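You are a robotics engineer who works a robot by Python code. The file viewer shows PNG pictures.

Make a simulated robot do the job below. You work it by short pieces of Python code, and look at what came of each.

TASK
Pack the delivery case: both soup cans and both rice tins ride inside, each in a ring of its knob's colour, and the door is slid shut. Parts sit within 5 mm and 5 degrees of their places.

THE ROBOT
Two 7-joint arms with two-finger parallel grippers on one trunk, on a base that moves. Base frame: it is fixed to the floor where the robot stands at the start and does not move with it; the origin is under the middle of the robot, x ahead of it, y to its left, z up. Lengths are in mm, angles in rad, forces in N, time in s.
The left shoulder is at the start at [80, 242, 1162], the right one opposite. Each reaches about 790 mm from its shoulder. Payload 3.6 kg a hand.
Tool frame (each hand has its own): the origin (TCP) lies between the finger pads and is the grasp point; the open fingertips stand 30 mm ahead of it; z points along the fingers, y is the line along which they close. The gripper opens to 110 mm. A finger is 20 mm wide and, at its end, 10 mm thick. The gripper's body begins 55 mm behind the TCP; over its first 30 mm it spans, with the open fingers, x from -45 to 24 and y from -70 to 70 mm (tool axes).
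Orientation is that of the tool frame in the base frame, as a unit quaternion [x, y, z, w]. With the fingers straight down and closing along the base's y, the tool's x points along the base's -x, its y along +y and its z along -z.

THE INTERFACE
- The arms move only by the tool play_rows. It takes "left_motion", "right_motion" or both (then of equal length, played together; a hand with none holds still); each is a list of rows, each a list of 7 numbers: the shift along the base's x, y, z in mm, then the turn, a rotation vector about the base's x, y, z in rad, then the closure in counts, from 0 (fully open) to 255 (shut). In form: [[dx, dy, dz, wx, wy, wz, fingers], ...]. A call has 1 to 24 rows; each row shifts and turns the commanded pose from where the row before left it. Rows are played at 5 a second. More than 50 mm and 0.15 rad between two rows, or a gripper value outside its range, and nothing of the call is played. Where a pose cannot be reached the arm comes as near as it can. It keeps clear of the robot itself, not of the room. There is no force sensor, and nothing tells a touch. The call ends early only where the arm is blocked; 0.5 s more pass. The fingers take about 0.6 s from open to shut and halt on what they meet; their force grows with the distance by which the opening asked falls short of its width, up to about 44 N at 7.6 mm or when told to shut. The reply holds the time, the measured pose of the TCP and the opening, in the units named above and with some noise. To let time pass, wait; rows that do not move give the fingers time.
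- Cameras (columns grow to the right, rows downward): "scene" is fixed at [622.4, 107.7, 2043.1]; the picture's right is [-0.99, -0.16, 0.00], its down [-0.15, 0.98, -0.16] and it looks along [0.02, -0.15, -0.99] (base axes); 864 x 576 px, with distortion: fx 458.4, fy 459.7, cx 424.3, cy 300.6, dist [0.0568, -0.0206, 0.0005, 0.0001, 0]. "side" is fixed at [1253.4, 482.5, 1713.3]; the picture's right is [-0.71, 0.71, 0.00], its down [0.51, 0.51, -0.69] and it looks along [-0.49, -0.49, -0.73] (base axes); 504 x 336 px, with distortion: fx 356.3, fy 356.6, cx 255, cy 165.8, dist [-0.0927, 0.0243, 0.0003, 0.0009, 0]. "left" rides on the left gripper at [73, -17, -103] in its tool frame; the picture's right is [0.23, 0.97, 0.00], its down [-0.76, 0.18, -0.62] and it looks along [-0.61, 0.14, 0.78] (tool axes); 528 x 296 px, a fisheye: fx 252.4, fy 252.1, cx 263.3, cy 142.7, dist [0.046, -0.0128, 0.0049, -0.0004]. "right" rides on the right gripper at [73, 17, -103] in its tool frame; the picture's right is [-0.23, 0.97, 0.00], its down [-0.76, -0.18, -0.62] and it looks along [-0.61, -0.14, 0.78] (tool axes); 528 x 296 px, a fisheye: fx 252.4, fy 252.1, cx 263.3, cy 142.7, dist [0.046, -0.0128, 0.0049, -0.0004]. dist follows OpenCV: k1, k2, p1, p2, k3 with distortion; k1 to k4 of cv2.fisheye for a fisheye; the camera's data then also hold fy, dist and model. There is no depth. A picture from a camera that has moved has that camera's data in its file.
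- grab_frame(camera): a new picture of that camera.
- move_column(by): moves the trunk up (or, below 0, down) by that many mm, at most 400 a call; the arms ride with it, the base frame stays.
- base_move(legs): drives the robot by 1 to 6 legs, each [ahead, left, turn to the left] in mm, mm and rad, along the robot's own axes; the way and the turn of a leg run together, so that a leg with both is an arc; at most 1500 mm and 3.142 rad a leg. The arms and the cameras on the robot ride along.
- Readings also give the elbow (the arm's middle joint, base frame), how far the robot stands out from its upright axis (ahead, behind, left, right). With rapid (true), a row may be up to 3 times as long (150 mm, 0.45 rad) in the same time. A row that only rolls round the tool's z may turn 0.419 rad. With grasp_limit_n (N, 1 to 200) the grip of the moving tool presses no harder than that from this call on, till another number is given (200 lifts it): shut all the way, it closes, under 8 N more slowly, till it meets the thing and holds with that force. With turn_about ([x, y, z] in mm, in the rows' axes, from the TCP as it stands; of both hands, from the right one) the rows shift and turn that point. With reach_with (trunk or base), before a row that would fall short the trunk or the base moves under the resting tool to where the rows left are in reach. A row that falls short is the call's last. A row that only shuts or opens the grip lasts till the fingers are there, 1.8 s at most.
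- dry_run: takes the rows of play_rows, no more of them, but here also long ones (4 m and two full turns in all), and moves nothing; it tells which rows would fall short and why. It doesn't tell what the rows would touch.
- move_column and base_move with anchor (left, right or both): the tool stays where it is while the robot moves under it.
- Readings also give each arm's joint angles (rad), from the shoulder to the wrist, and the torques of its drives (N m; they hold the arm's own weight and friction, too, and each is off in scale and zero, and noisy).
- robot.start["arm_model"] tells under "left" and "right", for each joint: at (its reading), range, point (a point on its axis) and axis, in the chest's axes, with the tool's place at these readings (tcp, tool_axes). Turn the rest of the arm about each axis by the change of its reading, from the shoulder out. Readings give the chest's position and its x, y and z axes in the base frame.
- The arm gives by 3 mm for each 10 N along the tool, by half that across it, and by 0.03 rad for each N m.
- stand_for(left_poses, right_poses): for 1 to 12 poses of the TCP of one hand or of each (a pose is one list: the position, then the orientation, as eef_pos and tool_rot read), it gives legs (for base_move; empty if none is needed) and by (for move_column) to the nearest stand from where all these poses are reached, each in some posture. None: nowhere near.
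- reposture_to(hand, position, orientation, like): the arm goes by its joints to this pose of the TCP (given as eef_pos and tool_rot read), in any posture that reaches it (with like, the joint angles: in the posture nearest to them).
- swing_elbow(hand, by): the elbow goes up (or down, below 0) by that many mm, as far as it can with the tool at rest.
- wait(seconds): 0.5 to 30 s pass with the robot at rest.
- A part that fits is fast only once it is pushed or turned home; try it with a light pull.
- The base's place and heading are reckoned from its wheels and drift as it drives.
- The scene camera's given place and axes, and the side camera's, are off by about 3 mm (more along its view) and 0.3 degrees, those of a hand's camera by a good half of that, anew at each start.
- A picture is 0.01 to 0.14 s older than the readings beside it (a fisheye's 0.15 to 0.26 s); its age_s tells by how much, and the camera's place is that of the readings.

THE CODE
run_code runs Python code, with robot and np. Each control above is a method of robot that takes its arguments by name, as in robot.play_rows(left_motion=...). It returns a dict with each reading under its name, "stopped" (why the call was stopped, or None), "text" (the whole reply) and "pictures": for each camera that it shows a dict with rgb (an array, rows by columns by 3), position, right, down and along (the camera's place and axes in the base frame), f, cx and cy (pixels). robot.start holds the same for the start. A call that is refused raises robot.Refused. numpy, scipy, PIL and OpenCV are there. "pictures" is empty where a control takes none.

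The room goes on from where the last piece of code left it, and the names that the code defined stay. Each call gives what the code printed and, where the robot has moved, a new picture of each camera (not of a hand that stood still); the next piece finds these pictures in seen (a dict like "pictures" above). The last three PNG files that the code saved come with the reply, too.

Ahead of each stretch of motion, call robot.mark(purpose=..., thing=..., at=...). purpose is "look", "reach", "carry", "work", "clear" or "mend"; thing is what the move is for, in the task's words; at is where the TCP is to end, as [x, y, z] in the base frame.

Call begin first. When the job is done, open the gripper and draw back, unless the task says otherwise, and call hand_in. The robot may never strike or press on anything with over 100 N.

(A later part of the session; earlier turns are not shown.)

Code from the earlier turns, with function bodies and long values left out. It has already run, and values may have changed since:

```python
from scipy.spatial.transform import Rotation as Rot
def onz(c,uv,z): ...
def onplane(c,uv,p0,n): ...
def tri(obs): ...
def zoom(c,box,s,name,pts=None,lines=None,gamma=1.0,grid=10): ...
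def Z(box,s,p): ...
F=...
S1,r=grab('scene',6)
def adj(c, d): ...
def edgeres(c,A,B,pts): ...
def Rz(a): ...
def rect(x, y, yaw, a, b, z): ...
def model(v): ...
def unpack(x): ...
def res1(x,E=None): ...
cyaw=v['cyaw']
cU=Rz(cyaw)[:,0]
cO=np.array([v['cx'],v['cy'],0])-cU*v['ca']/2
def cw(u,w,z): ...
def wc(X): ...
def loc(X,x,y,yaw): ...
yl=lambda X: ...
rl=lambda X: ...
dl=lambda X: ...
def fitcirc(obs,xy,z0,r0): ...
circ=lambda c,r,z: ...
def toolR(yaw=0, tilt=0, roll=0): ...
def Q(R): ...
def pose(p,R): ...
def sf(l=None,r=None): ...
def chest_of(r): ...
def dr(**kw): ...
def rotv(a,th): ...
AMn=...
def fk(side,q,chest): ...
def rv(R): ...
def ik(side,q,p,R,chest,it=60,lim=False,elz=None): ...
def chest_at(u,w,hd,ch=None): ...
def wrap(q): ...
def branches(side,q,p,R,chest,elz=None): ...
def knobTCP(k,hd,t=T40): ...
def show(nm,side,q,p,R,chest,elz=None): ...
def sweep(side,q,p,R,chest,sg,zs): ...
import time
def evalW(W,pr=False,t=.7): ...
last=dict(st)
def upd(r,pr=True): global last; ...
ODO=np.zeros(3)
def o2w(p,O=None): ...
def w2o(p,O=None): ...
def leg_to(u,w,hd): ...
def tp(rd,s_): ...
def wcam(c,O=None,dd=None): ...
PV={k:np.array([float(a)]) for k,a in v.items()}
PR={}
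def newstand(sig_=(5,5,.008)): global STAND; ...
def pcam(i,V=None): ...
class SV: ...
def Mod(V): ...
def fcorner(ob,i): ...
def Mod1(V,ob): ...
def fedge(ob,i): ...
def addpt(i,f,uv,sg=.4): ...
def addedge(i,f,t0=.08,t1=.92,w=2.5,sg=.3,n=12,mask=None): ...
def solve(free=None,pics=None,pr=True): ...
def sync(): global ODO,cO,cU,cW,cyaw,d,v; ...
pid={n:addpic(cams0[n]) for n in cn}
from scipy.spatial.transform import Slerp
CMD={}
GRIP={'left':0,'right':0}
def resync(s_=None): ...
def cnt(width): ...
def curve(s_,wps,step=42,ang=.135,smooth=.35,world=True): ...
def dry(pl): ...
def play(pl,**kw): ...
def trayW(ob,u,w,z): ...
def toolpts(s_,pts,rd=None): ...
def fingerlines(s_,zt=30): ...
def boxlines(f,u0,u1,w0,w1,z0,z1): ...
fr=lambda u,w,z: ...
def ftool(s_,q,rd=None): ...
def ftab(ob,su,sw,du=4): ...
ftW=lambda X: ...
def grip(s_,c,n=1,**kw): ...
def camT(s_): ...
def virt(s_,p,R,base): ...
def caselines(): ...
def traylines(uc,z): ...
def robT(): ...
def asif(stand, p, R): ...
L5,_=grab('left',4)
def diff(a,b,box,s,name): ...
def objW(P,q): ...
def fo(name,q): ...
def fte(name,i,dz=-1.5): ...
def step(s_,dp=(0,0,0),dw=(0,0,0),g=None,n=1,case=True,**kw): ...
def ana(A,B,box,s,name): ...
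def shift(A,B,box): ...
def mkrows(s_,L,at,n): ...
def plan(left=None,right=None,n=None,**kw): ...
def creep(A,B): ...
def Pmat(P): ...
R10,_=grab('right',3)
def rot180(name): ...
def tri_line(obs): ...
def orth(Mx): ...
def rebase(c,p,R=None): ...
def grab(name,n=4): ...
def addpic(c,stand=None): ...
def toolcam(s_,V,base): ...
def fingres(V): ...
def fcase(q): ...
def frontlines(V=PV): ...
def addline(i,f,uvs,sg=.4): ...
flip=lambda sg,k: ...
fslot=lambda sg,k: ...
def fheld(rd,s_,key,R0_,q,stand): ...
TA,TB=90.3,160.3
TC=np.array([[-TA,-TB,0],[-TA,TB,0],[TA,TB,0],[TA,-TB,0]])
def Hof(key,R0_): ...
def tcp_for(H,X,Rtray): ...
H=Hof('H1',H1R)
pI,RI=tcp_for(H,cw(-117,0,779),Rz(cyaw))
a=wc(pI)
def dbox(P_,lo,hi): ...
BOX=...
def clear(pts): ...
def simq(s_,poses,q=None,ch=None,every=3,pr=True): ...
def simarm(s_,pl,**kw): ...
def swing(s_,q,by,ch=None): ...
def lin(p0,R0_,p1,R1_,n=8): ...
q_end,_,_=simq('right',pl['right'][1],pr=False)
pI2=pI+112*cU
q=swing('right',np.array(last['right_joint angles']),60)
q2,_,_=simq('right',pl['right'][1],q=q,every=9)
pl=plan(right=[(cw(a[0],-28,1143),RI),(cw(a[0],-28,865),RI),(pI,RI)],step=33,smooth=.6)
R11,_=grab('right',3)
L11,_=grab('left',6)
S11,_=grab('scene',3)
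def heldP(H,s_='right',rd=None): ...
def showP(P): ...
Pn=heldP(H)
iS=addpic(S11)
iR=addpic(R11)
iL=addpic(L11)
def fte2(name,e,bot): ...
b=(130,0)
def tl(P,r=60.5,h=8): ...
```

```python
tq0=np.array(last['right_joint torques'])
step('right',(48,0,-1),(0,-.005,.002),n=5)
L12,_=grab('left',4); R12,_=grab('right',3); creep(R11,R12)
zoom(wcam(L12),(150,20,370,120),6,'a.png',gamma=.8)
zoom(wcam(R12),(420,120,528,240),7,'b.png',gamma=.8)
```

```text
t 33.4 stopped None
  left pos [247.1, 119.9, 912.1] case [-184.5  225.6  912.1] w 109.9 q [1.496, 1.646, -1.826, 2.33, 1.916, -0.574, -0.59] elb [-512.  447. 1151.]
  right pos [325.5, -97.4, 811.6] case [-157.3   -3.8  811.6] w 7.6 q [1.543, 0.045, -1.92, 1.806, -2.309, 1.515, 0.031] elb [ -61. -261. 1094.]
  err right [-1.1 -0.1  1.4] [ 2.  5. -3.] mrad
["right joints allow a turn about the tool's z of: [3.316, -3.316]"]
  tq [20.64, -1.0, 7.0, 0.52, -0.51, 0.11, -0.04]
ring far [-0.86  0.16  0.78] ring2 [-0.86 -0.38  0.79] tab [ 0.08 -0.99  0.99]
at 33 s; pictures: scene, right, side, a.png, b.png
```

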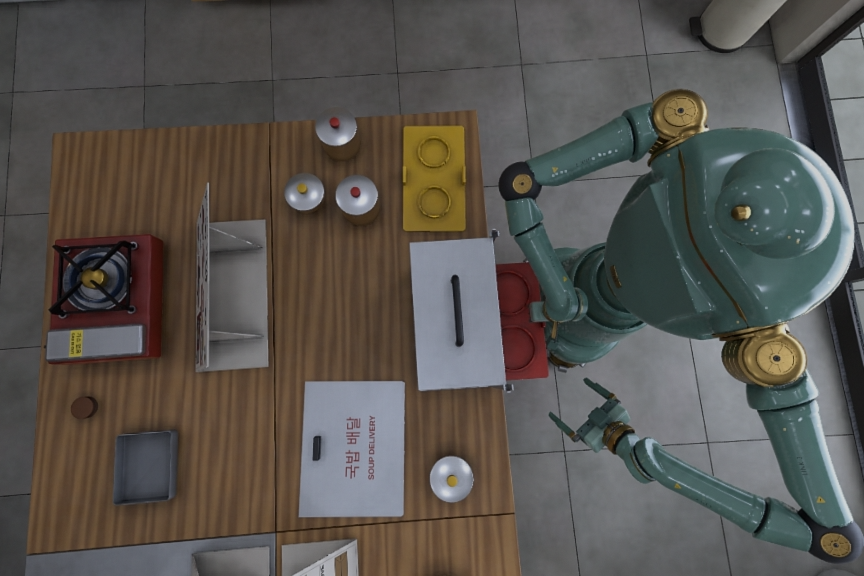

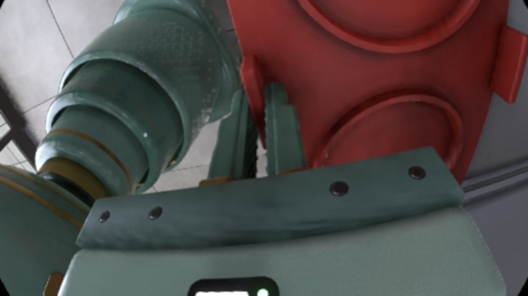

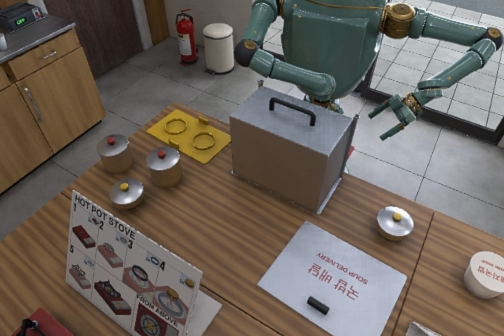

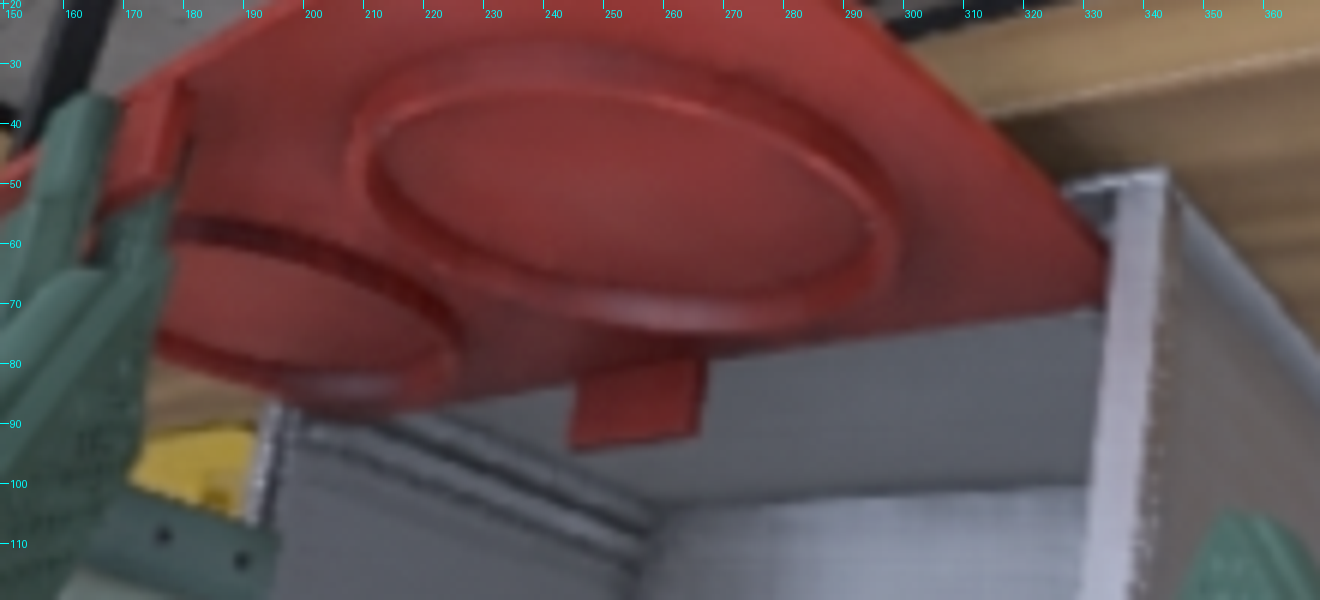

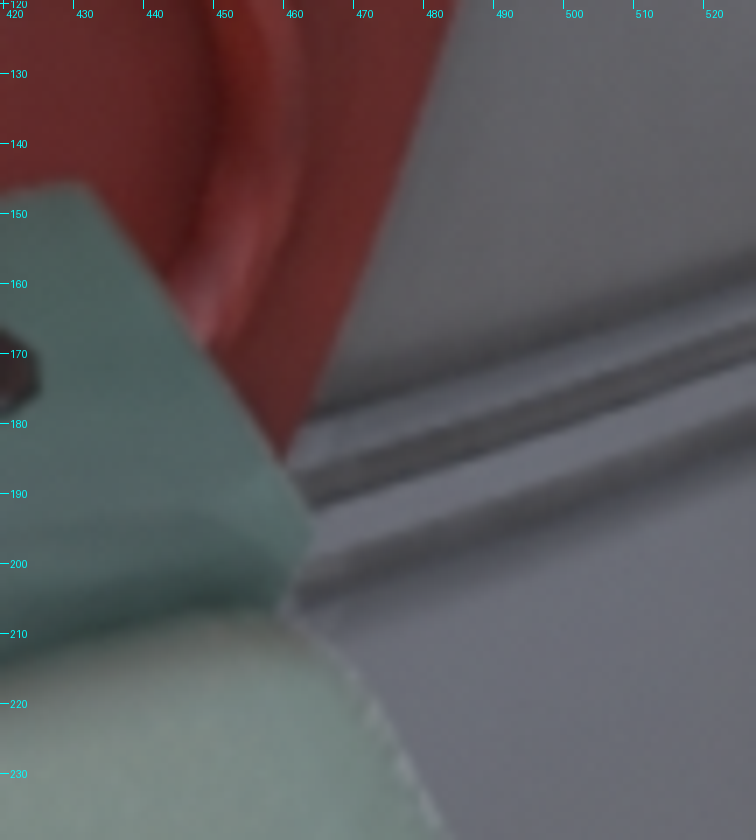

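```python
pl=plan(right=[(o2w(CMD['right'][0])+66*cU,None)],n=6); simarm('right',pl); r=play(pl); print(last['right_joint torques'])
L13,_=grab('left',4); R13,_=grab('right',3); S13,_=grab('scene',3); creep(R11,R13)
showP(heldP(H))
zoom(wcam(L13),(150,20,370,120),6,'a.png',gamma=.8)
diff(S1,S13,(395,215,530,400),3,'b.png')
```

```text
2 [ 1.55  0.07 -1.91  1.71 -2.26  1.49 -0.09] 0 tcp [-120.   -4.  810.] elb [ -58. -270. 1097.] clear [67. 62. 32. 72.]
5 [ 1.56  0.09 -1.91  1.63 -2.21  1.47 -0.18] 0 tcp [-90.  -4. 810.] elb [ -57. -274. 1100.] clear [71. 66. 23. 43.]
worst clearance 23.0 joint margin 0.45
t 34.9 stopped None
  left pos [247.3, 120.0, 912.0] case [-184.3  225.7  912. ] w 109.9 q [1.496, 1.646, -1.826, 2.33, 1.916, -0.574, -0.59] elb [-512.  447. 1151.]
  right pos [390.4, -82.7, 810.8] case [-90.8  -4.1 810.8] w 7.6 q [1.567, 0.089, -1.906, 1.641, -2.211, 1.468, -0.171] elb [ -58. -275. 1101.]
  err right [-0.5 -0.4  0.6] [ 2.  3. -3.] mrad
["right joints allow a turn about the tool's z of: [3.491, -2.967]"]
[22.55, -0.64, 7.16, 0.35, -0.79, -0.03, 0.03]
ring far [-2.51 -0.31  0.77] ring2 [-1.35 -0.56  0.85] tab [ 0.49 -0.15  0.99]
case [ -3.5  -0.3 778.9] roll,pitch,yaw mrad [ 3. -3. -1.]
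at 35 s; pictures: scene, right, side, a.png, b.png
```

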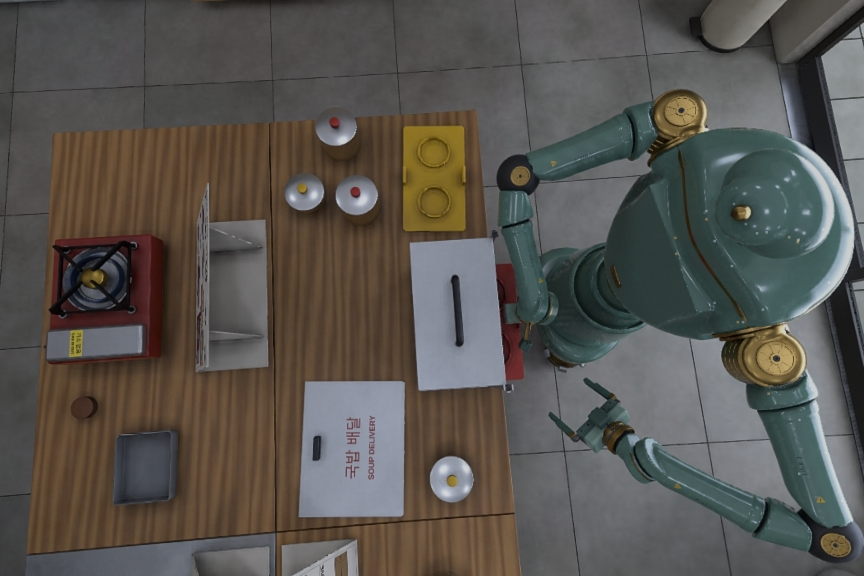

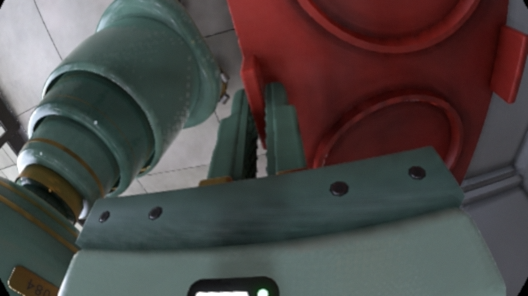

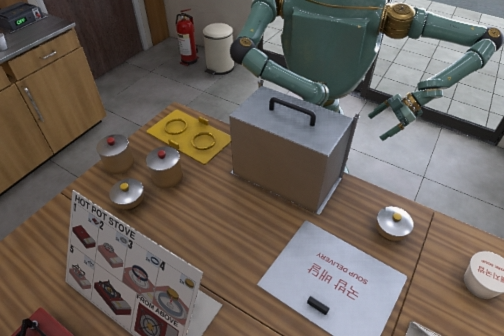

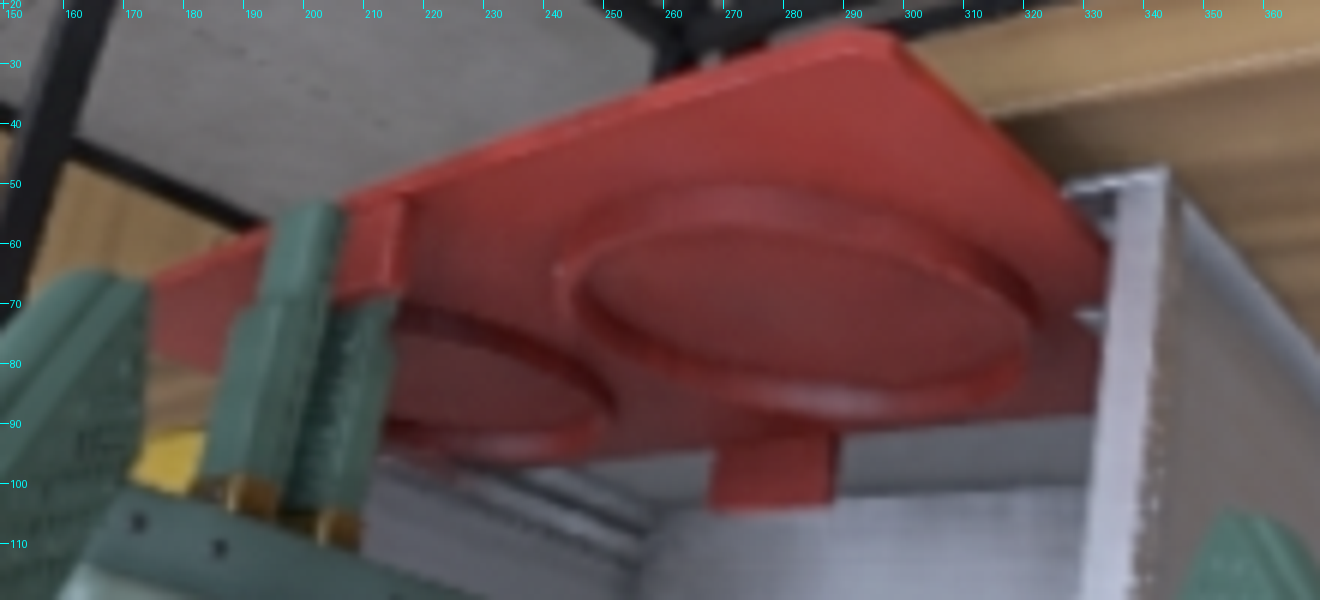

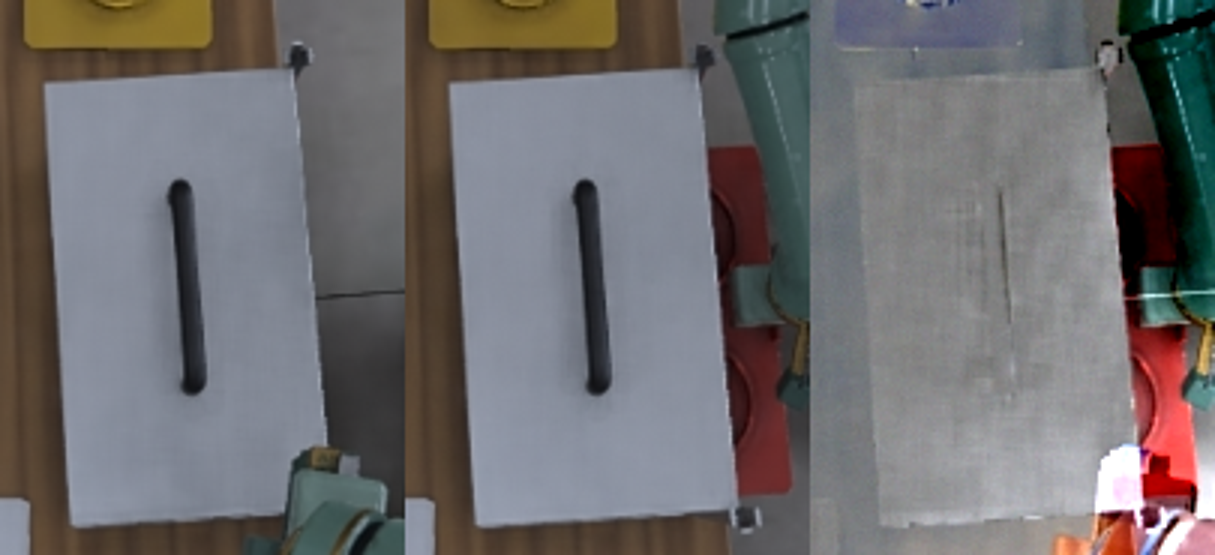

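```python
c=wcam(L5,PV['odo1']); kB=PV['yknobB']; dirc=(kB-c['position'])*[1,1,0]; dirc/=np.linalg.norm(dirc); b=(280,0)
for nm,p,off in[('top centre',(853,448),0),('top near',(853,420),-12.5),('base near',(850,335),-9),('lid rim near',(865,168),-55),('body bottom',(850,15),-50),('foot',(850,5),-40)]:
    X=onplane(c,Z(b,5,p),kB+off*dirc,dirc); print(nm,(X-kB).round(1))
print('widths',[np.linalg.norm(onplane(c,Z(b,5,p),kB,dirc)-onplane(c,Z(b,5,q),kB,dirc)).round(1) for p,q in[((784,440),(921,440)),((786,400),(918,400)),((803,355),(897,355)),((568,305),(1130,300))]])
# hand point cloud for clearance
def handcloud(s_,width=110):
    sg=1 if s_=='right' else -1; P_=[]
    for x in(-45,-10,24):
        for y in np.linspace(-72,72,7):
            for z in(-55,-85,-115): P_.append((x if abs(y)<30 else np.clip(x,-24,24),y,z))
    for z in(-130,-160,-190,-220):
        for a in np.linspace(0,6.28,9): P_.append((45*np.cos(a),45*np.sin(a),z))
    for a in(-18,18):
        for b_ in(-18,18):
            for c_ in(-18,18): P_.append((80+a,sg*18+b_,-112+c_))
    for y in(width/2,width/2+10,-width/2,-width/2-10):
        for x in(-10,10):
            for z in(30,0,-30): P_.append((x,y,z))
    return np.array(P_,float)
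WALL=[([-8,-177,755],[191,-162,1028]),([-8,162,755],[191,177,1028]),([0,-166,1023],[191,166,1028]),([187,-166,755],[191,166,1028])]+BOX[1:]
def cancloud(h,r=57): return np.array([(r*np.cos(a),r*np.sin(a),-z) for a in np.linspace(0,6.28,19) for z in(22,h/2,h)])
def toC(X): return (X-cO)@Rz(cyaw)
def handclear(s_,poses,can=None,extra=[]):
    out=[]
    for x in poses:
        p=o2w(x[0]); R=Rz(ODO[2])@x[1]; wd=110*(1-x[2]/255) if len(x)>2 else 110
        P_=toC(p+handcloud(s_,wd)@R.T); m=[min(dbox(P_,*b).min() for b in WALL+extra)]
        if can is not None:
            P_=toC(p+R@can[0]+cancloud(can[1])); m.append(min(dbox(P_,*b).min() for b in WALL+extra))
        out.append(m)
    return np.round(out).T
kBr=PV['redknobB']; print(wc(kBr),wc(PV['redknobA']),wc(PV['yknobA']),wc(PV['yknobB']))
TL=.7
def tR(hd,t=TL): return toolR(cyaw+hd,t)
def fake(s_,p,R,g):
    class Ctx:
        def __enter__(s): s.o=(CMD[s_],GRIP[s_]); CMD[s_]=(w2o(p),Rz(-ODO[2])@R); GRIP[s_]=g
        def __exit__(s,*a): CMD[s_],GRIP[s_]=s.o
    return Ctx()
pG,RG=knobTCP(kBr,cyaw-.05,TL); print(wc(pG))
p0=wc(o2w(CMD['right'][0]))
wp=[(cw(p0[0]-8,p0[1],860),None,cnt(30)),(cw(-110,-150,935),toolR(cyaw-1.1,.3),cnt(35)),(cw(-50,-275,945),tR(-.65,.55),cnt(45)),(cw(110,-340,945),tR(-.25),cnt(55)),(pG-55*RG[:,2],RG,cnt(55))]
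GRIP['right']=cnt(30); pl=plan(right=wp); GRIP['right']=255
q1=simarm('right',pl,every=2); print(handclear('right',pl['right'][1]))
```

```text
top centre [ 0.8 -2.6  2.7]
top near [-11.2  -6.1   2.4]
base near [ -7.9  -4.7 -15.6]
lid rim near [-53.3 -13.8 -21.1]
body bottom [-49.1 -10.6 -54.7]
foot [-39.8  -6.9 -65. ]
widths [np.float64(26.1), np.float64(25.4), np.float64(18.3), np.float64(112.5)]
[ 326.08 -357.11  877.03] [ 373.1  -556.36  877.01] [ 477.39 -393.29  835.05] [122.29 395.2  835.02]
[ 308.71 -356.24  889.69]
1 [ 1.64  0.1  -1.87  1.71 -2.18  1.52 -0.17] 0 tcp [-96.  -4. 847.] elb [ -52. -277. 1123.] clear [85. 80. 35. 49.]
3 [ 1.79  0.19 -1.91  1.9  -2.12  1.62 -0.31] 0 tcp [-103.  -57.  887.] elb [ -45. -304. 1170.] clear [133. 128.  64.  71.]
5 [ 1.96  0.29 -1.98  2.12 -2.09  1.7  -0.5 ] 0 tcp [-108. -127.  923.] elb [ -49. -338. 1220.] clear [193. 188.  96. 101.]
7 [ 2.11  0.41 -2.13  2.28 -2.17  1.71 -0.71] 0 tcp [ -89. -194.  938.] elb [ -61. -378. 1258.] clear [245. 244. 103.  92.]
9 [ 2.26  0.53 -2.35  2.41 -2.37  1.65 -0.91] 0 tcp [ -58. -258.  944.] elb [ -81. -423. 1284.] clear [288. 297.  97.  85.]
11 [ 2.34  0.66 -2.54  2.33 -2.54  1.49 -1.15] 0 tcp [   7. -298.  945.] elb [-101. -466. 1290.] clear [313. 335.  76.  64.]
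13 [ 2.32  0.81 -2.57  2.15 -2.64  1.3  -1.45] 0 tcp [  84. -329.  945.] elb [-116. -507. 1268.] clear [325. 357.  84.  72.]
15 [ 2.24  0.81 -2.53  1.85 -2.52  1.01 -1.65] 0 tcp [ 164. -345.  941.] elb [-108. -505. 1251.] clear [318. 345. 112. 100.]
17 [ 2.11  0.72 -2.48  1.48 -2.24  0.74 -1.91] 0 tcp [ 240. -352.  934.] elb [ -86. -478. 1231.] clear [295. 307. 144. 132.]
19 [ 2.04  0.67 -2.45  1.28 -2.04  0.64 -2.11] 0 tcp [ 273. -354.  932.] elb [ -75. -462. 1218.] clear [278. 284. 151. 139.]
worst clearance 26.0 joint margin 0.0
[[ 51.  54.  46.  37.  38.  43.  40.  20.  11.  16.  21.  20.  30.  51.  73.  80.  88.  95.  99. 101.]]
at 35 s; pictures: none, as the robot has not moved
```

```python
KT=2.5
def knobTCP(top,hd,t=TL,deep=14):
    R=toolR(hd,t); f=np.array([np.cos(hd),np.sin(hd),0]); corner=np.array(top)-[0,0,deep]-2*f
    return corner-R@[10,0,30],R
def score(s_,wp,q0=None,can=None,extra=[],ch=None,**kw):
    L,at=curve(s_,wp,**kw); rows,poses=mkrows(s_,L,at,int(np.ceil(L))+1)
    q=np.array(last[s_+'_joint angles']) if q0 is None else q0.copy(); ch=chest_of(last) if ch is None else ch; rng=AMn[s_]['rng']; mm=9;cl=999;em=0
    for x in poses:
        q,e,pts=ik(s_,q,x[0],x[1],ch,lim=True,it=8); em=max(em,e); mm=min(mm,np.minimum(q-rng[:,0],rng[:,1]-q).min()); cl=min(cl,clear(pts).min()+8)
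    hc=handclear(s_,poses,can,extra).min()
    return dict(L=round(L,1),mm=round(mm,2),cl=cl,hc=hc,em=round(em,1),q=q)
def search(s_,mk,x0,sd,n=120,goal=32,seed=0,**kw):
    rs=np.random.RandomState(seed); x0=np.array(x0,float); sd=np.array(sd,float)
    def J(x):
        o=score(s_,mk(x),**kw); return o['L']+1.0*max(0,goal-min(o['cl'],o['hc']))+60*max(0,.12-o['mm'])+o['em'],o
    best,ob=J(x0)
    for i in range(n):
        x=x0+sd*rs.randn(len(x0))*(rs.rand(len(x0))<.5)*(1-.7*i/n); j,o=J(x)
        if j<best: best,ob,x0=j,o,x
    print(np.round(x0,2).tolist(),ob); return x0
pG,RG=knobTCP(PV['redknobB']+[0,0,KT],cyaw-.05); print(wc(pG))
pre=pG-35*RG[:,2]+[0,0,15]
def mk(x): return [(cw(p0[0]-8,p0[1],860),None,cnt(30)),(cw(*x[0:3]),tR(x[3],x[4]),cnt(35)),(cw(*x[5:8]),tR(x[8],x[9]),cnt(50)),(pre,RG,cnt(55))]
GRIP['right']=cnt(30); t0=time.time()
xa=search('right',mk,[-115,-200,920,-.9,.3,-10,-330,925,-.5,.55],[20,30,25,.2,.12,30,20,20,.2,.12],n=100)
xb=search('right',mk,[-110,-60,1070,-1.1,.2,90,-250,1085,-.4,.5],[20,30,25,.2,.12,30,20,20,.2,.12],n=60)
GRIP['right']=255; print(time.time()-t0)
```

```text
[ 312.42 -356.43  894.92]
[-127.57, -191.85, 904.94, -1.15, 0.33, -69.66, -295.53, 927.23, -0.93, 0.24] {'L': np.float64(17.4), 'mm': np.float64(0.12), 'cl': np.float64(34.0), 'hc': np.float64(33.0), 'em': np.float64(0.0), 'q': array([ 1.96,  0.68, -2.31,  1.18, -2.  ,  0.7 , -2.27])}
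[-110.54, -24.77, 1048.82, -1.05, 0.27, 15.65, -231.0, 1129.53, -0.66, 0.19] {'L': np.float64(20.3), 'mm': np.float64(0.44), 'cl': np.float64(34.0), 'hc': np.float64(32.0), 'em': np.float64(0.0), 'q': array([ 1.84,  0.74, -2.05,  1.18, -2.17,  0.84, -2.37])}
17.173352241516113
at 35 s; pictures: none, as the robot has not moved
```

```python
robot.mark(purpose='clear',thing='red tray',at=[float(x) for x in w2o(cw(p0[0]-8,p0[1],860))])
grip('right',cnt(30))
L14,_=grab('left',3)
diff(L13,L14,(150,10,360,120),2.2,'a.png')
pl=plan(right=mk(xa)); print(dry(pl)); q1=simarm('right',pl,every=4); print(handclear('right',pl['right'][1]))
```

```text
t 35.5 stopped None
  left pos [245.8, 119.1, 910.5] case [-186.   225.1  910.5] w 109.9 q [1.496, 1.644, -1.826, 2.33, 1.916, -0.574, -0.592] elb [-512.  447. 1151.]
  right pos [391.3, -82.9, 810.7] case [-90.   -4.5 810.7] w 29.5 q [1.567, 0.089, -1.902, 1.637, -2.208, 1.468, -0.176] elb [ -58. -275. 1101.]
21 rows: every row is in reach
3 [ 1.75  0.2  -1.92  1.91 -2.15  1.6  -0.24] 0 tcp [-107.  -60.  874.] elb [ -46. -307. 1158.] clear [127. 122.  56.  69.]
7 [ 2.02  0.47 -2.14  2.34 -2.21  1.68 -0.51] 0 tcp [-117. -211.  909.] elb [ -57. -397. 1228.] clear [239. 236.  98.  89.]
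11 [ 2.25  0.85 -2.38  2.24 -2.26  1.47 -1.2 ] 0 tcp [ -10. -305.  929.] elb [-114. -511. 1253.] clear [322. 352.  77.  65.]
15 [ 2.18  0.79 -2.41  1.79 -2.28  1.14 -1.69] 0 tcp [ 147. -332.  933.] elb [-100. -496. 1243.] clear [311. 332. 101.  89.]
19 [ 1.98  0.69 -2.32  1.23 -2.04  0.73 -2.21] 0 tcp [ 280. -354.  936.] elb [ -75. -464. 1205.] clear [275. 280. 150. 138.]
20 [ 1.96  0.68 -2.31  1.18 -2.    0.7  -2.27] 0 tcp [ 290. -355.  937.] elb [ -72. -460. 1200.] clear [270. 274. 153. 141.]
worst clearance 26.0 joint margin 0.12
[[ 51.  54.  52.  48.  49.  50.  45.  38.  33.  38.  34.  32.  39.  35.  44.  61.  71.  82.  92.  99. 102.]]
at 36 s; pictures: scene, right, side, a.png
```

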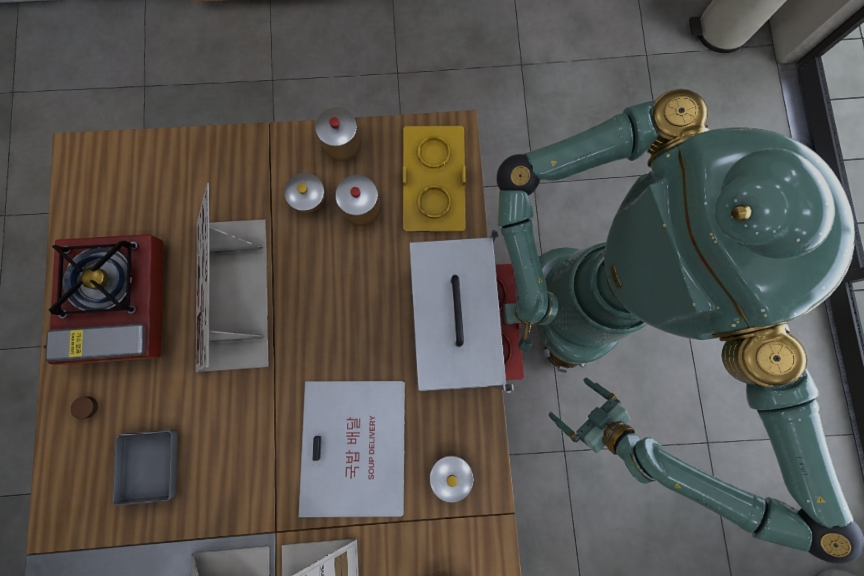

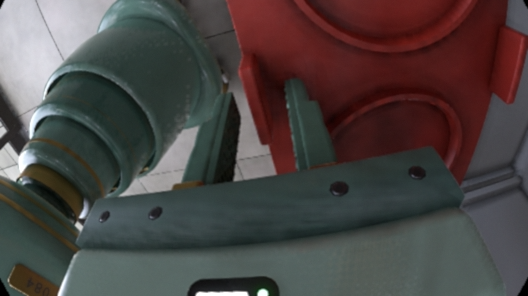

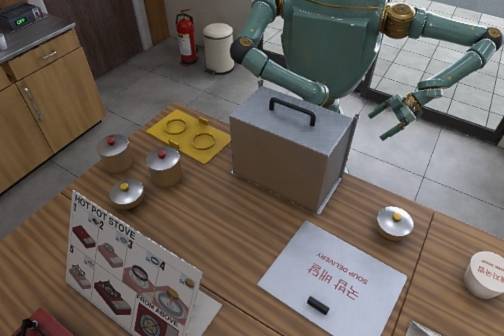

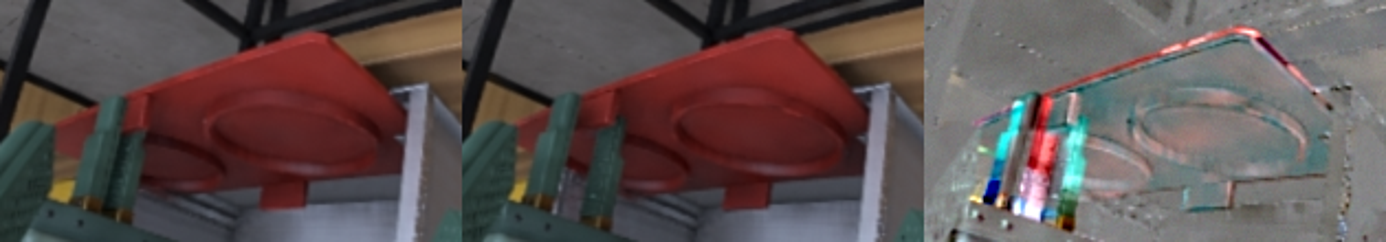

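```python
robot.mark(purpose='reach',thing='soup can',at=[float(x) for x in w2o(pG)])
r=play(pl)
R15,_=grab('right',4); L15,_=grab('left',5); S15,_=grab('scene',3); D15,_=grab('side',3); rd15=dict(last)
def knoblines(top,h=119.5,r=57):
    top=np.array(top); return [circ(top,13,top[2]),circ(top,9,top[2]-18),circ(top,r,top[2]-23.5),circ(top,r-2,top[2]-h)]
zoom(wcam(R15),(130,0,400,180),4.5,'a.png',lines=knoblines(PV['redknobB']+[0,0,KT])+fingerlines('right'),gamma=.8)
```

```text
t 40.1 stopped None
  left pos [245.9, 118.9, 910.7] case [-185.9  224.9  910.7] w 109.9 q [1.491, 1.644, -1.82, 2.33, 1.916, -0.574, -0.592] elb [-510.  446. 1155.]
  right pos [839.4, -339.9, 937.7] case [ 288.3 -356.3  937.7] w 54.7 q [1.878, 0.737, -2.126, 1.196, -2.129, 0.805, -2.332] elb [ -76. -472. 1181.]
  err right [-1.3 -1.3  1. ] [ 2.  3. -3.] mrad
["right joints allow a turn about the tool's z of: [5.934, -0.698]"]
at 40 s; pictures: scene, right, side, a.png
```

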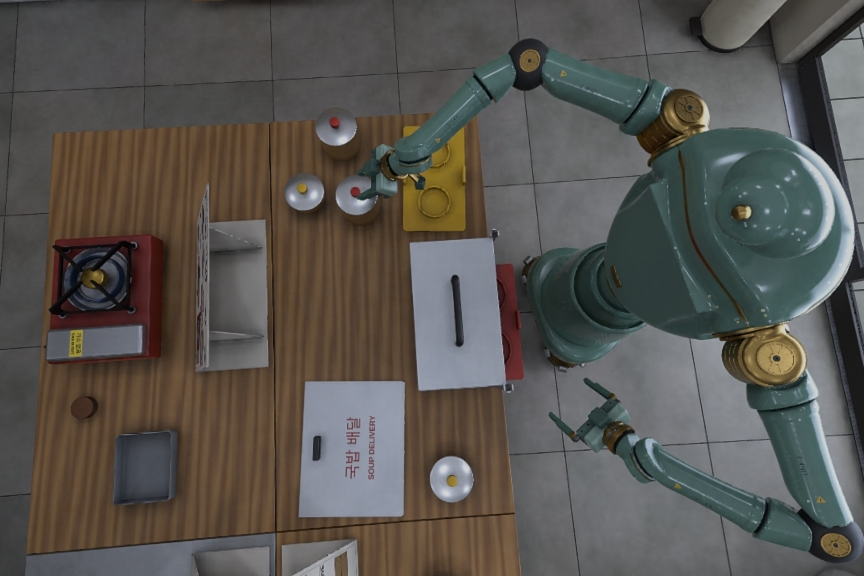

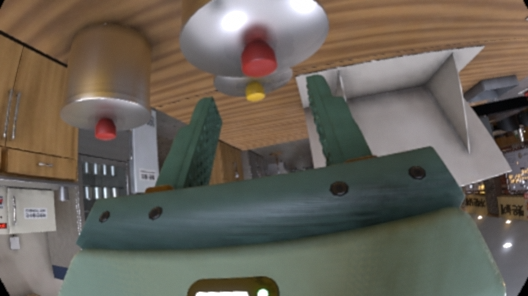

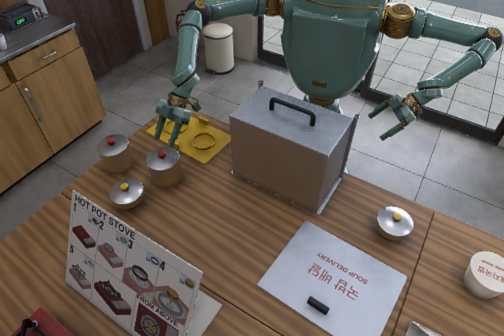

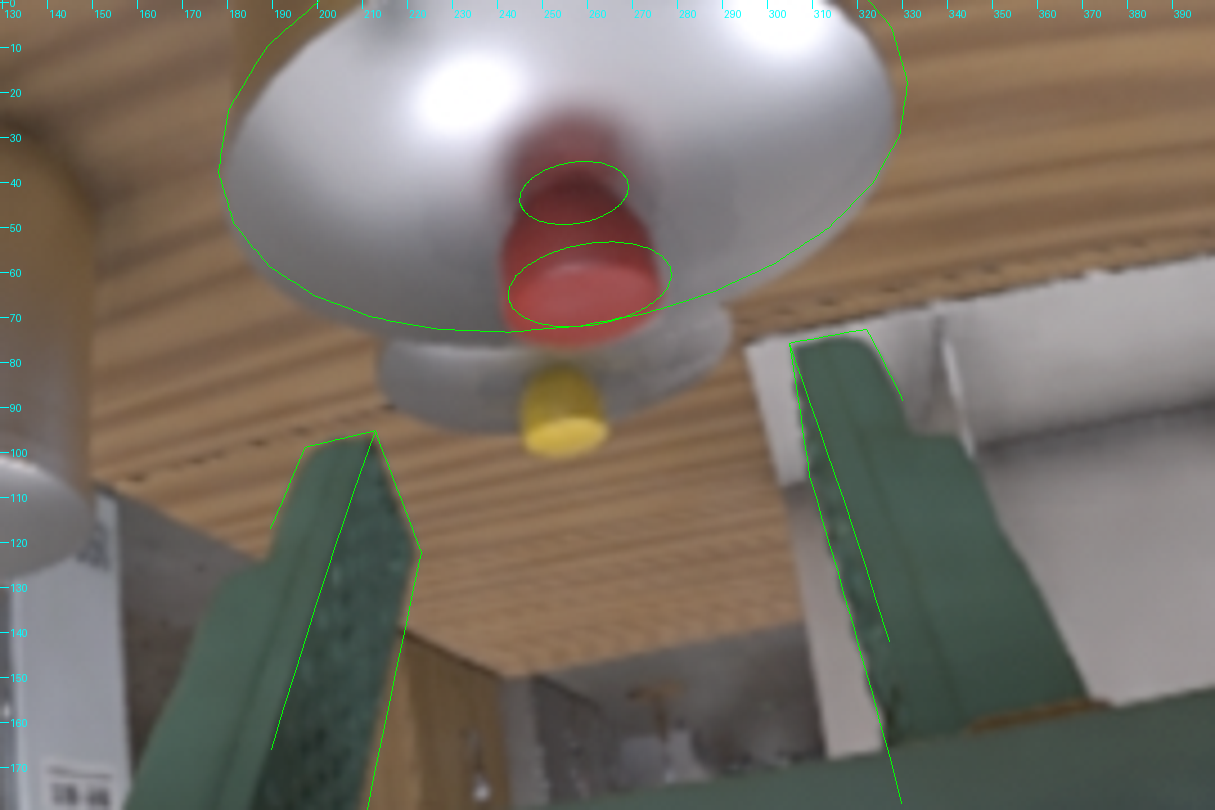

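```python
cR_=wcam(R15); cS=pcam(pid['scene']); cD=pcam(pid['side']); b=(130,0)
zoom(cR_,(50,90,160,150),9,'a.png',gamma=.8)
for nm,uvR in[('redknobB',Z(b,4.5,(580,305))),('yknobA',Z(b,4.5,(566,437)))]:
    o=F[nm]; X,r_=tri([(cR_,uvR),(cS,o[0][1])]); X2,r2=tri([(cR_,uvR),(cS,o[0][1]),(cD,o[1][1])]); print(nm,wc(X),r_,wc(X2),r2,wc(PV[nm]))
zoom(wcam(L15),(160,15,350,115),7,'b.png',gamma=.7)
zoom(wcam(S15),(485,250,535,395),7,'c.png',gamma=.7)
```

```text
redknobB [ 326.92 -357.51  880.96] [array([ 2.3, -1.6]), array([-0.1, -0.8])] [ 326.92 -356.97  880.21] [array([ 2.9, -2.7]), array([-0.1, -0.5]), array([-0.4, -0.3])] [ 326.08 -357.11  877.03]
yknobA [ 476.53 -393.2   839.36] [array([ 1.1, -0.8]), array([-0.1, -0.7])] [ 477.58 -393.17  837.9 ] [array([ 1.2, -1.5]), array([-0.3, -0.5]), array([-0.2, -0.4])] [ 477.39 -393.29  835.05]
at 40 s; pictures: a.png, b.png, c.png
```

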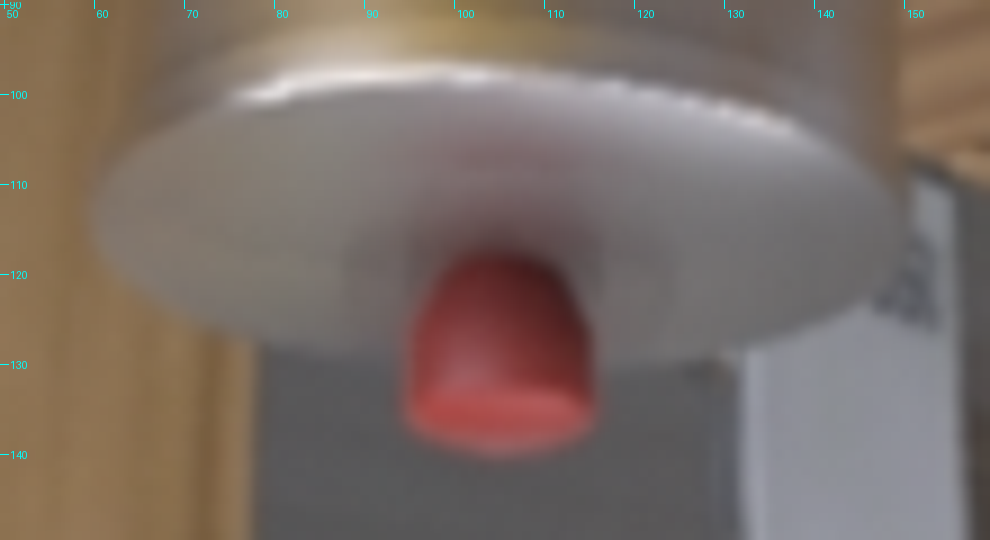

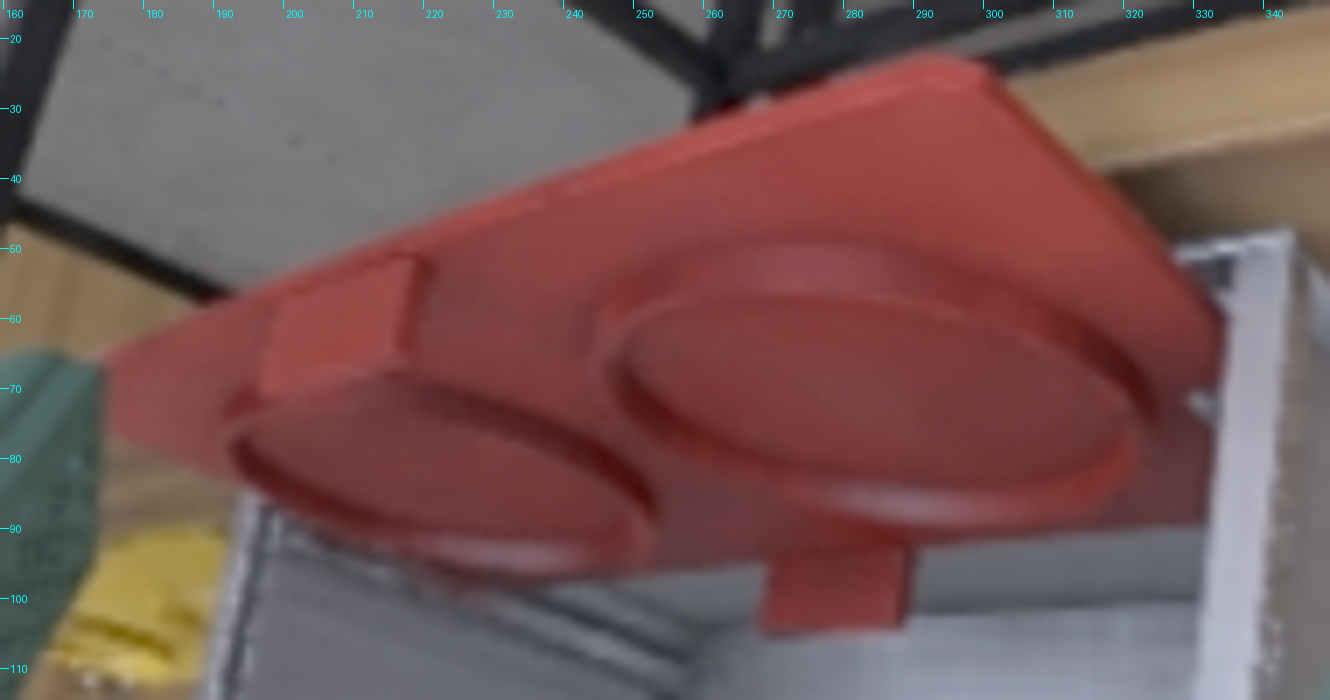

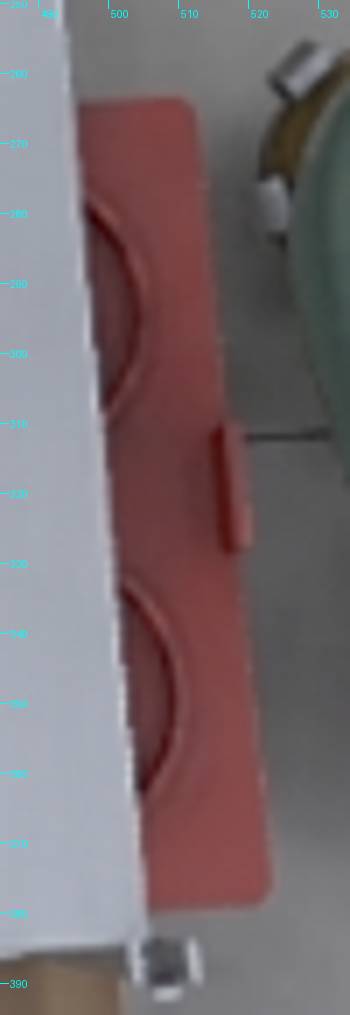

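```python
kB_=onplane(cR_,Z((130,0),4.5,(580,305)),cw(327,0,0),cU); print(wc(kB_))
kA_=tri([(cR_,Z((50,90),9,(502,420))),(cS,F['redknobA'][0][1]),(cD,F['redknobA'][1][1])])[0]; print(wc(kA_))
pG,RG=knobTCP(kB_,cyaw-.05)
def bias(s_):
    pm,Rm=tp(last,s_); return pm-CMD[s_][0]
pl=plan(right=[(pG-bias('right')+[0,0,10]-4*cU,RG,cnt(42)),(pG-bias('right'),RG,cnt(40))],n=4); r=play(pl); print(last['right_joint torques'],wc(pG))
R16,_=grab('right',3)
grip('right',255,n=2); print(last['right_joint torques'])
R17,_=grab('right',3); rd17=dict(last)
ana(R16,R17,(150,20,380,190),3.5,'a.png')
```

```text
[ 327.   -359.33  881.77]
[ 373.7  -553.76  881.91]
t 41.6 stopped None
  left pos [245.9, 118.9, 910.7] case [-185.9  224.9  910.7] w 109.9 q [1.491, 1.644, -1.82, 2.33, 1.916, -0.574, -0.592] elb [-510.  446. 1155.]
  right pos [864.1, -335.8, 896.8] case [ 313.3 -357.9  896.8] w 39.6 q [1.731, 0.632, -2.075, 0.942, -2.007, 0.705, -2.443] elb [ -65. -441. 1149.]
  err right [-1.5 -0.6  0.6] [ 1.  3. -5.] mrad
["right joints allow a turn about the tool's z of: [5.934, -0.524]"]
[25.95, 0.03, 4.43, -1.83, -0.38, -0.25, 0.03] [ 313.34 -358.65  897.16]
t 42.4 stopped None
  left pos [245.8, 119.2, 910.6] case [-185.9  225.2  910.6] w 109.9 q [1.491, 1.644, -1.822, 2.328, 1.916, -0.574, -0.592] elb [-510.  446. 1155.]
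  right pos [863.0, -334.3, 896.6] case [ 312.6 -356.2  896.6] w 25.1 q [1.733, 0.634, -2.079, 0.949, -2.023, 0.698, -2.424] elb [ -65. -441. 1149.]
[23.52, 0.7, 3.92, -1.97, -0.13, 0.23, -0.1]
at 42 s; pictures: scene, right, side, a.png
```

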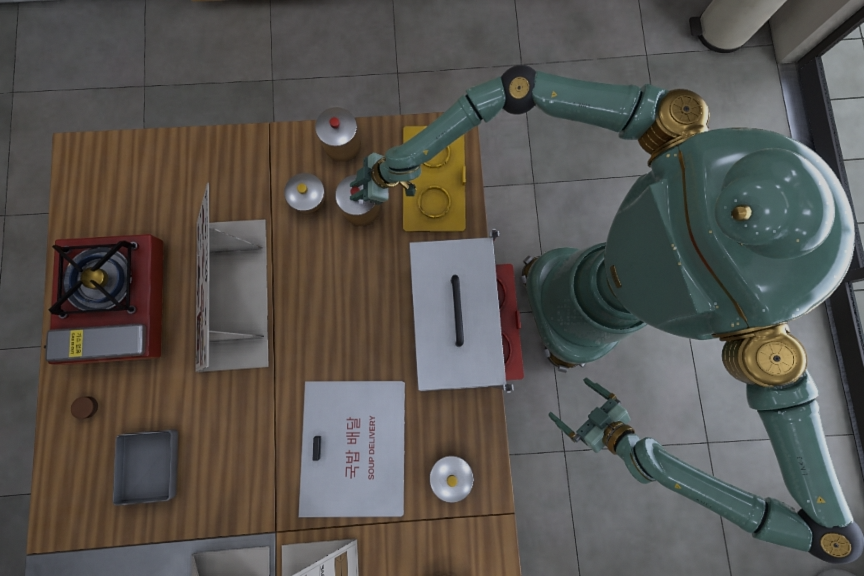

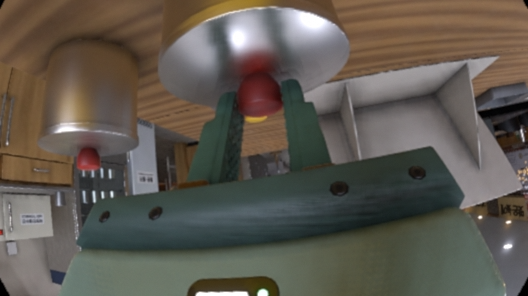

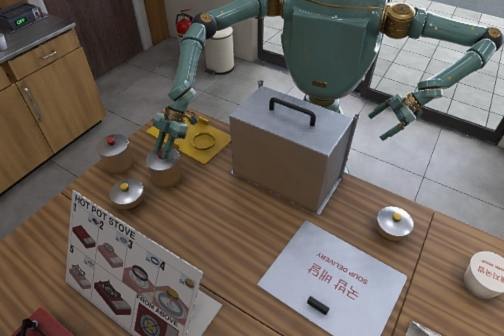

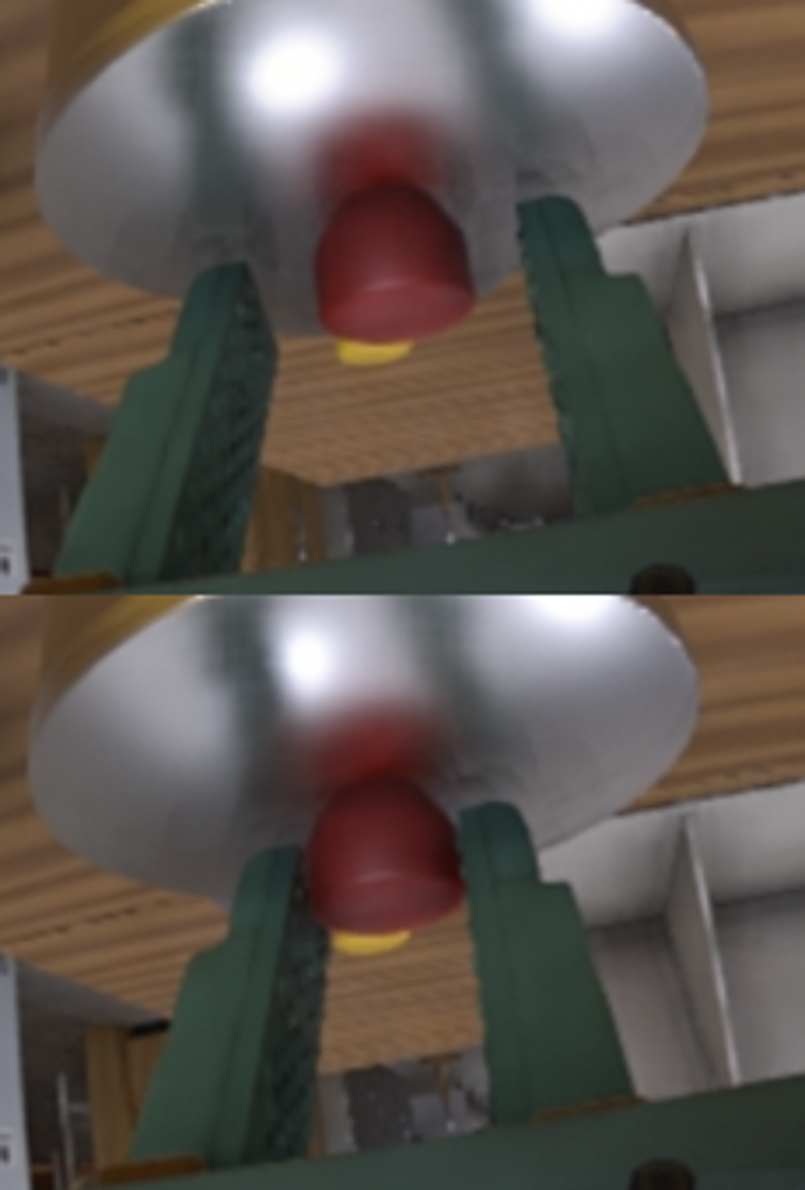

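```python
robot.mark(purpose='carry',thing='soup can',at=[float(x) for x in w2o(cw(-17,-77,912))])
pc=o2w(CMD['right'][0])
pl=plan(right=[(pc+[0,0,52]-8*cU,None)],n=6); r=play(pl); print(last['right_joint torques'])
R18,_=grab('right',4); S18,_=grab('scene',3); D18,_=grab('side',3); rd18=dict(last)
print('knob',shift(R17,R18,(240,72,280,112)),'rim',shift(R17,R18,(200,0,320,20)))
ana(R17,R18,(150,0,380,150),3.5,'a.png')
```

```text
t 44.5 stopped None
  left pos [247.9, 119.8, 909.9] case [-183.8  225.4  909.9] w 109.9 q [1.491, 1.644, -1.82, 2.33, 1.916, -0.574, -0.592] elb [-510.  446. 1155.]
  right pos [857.0, -337.7, 948.5] case [ 306.  -358.2  948.5] w 25.1 q [1.864, 0.696, -2.098, 1.086, -2.039, 0.808, -2.449] elb [ -70. -459. 1184.]
  err right [-0.8 -0.7  0.3] [ 1.  3. -1.] mrad
["right joints allow a turn about the tool's z of: [5.934, -0.524]"]
[34.51, -0.79, 7.23, -3.01, -1.28, -1.04, 0.01]
knob [-0.06  0.05  0.99] rim [-0.78 -0.27  0.94]
at 45 s; pictures: scene, right, side, a.png
```

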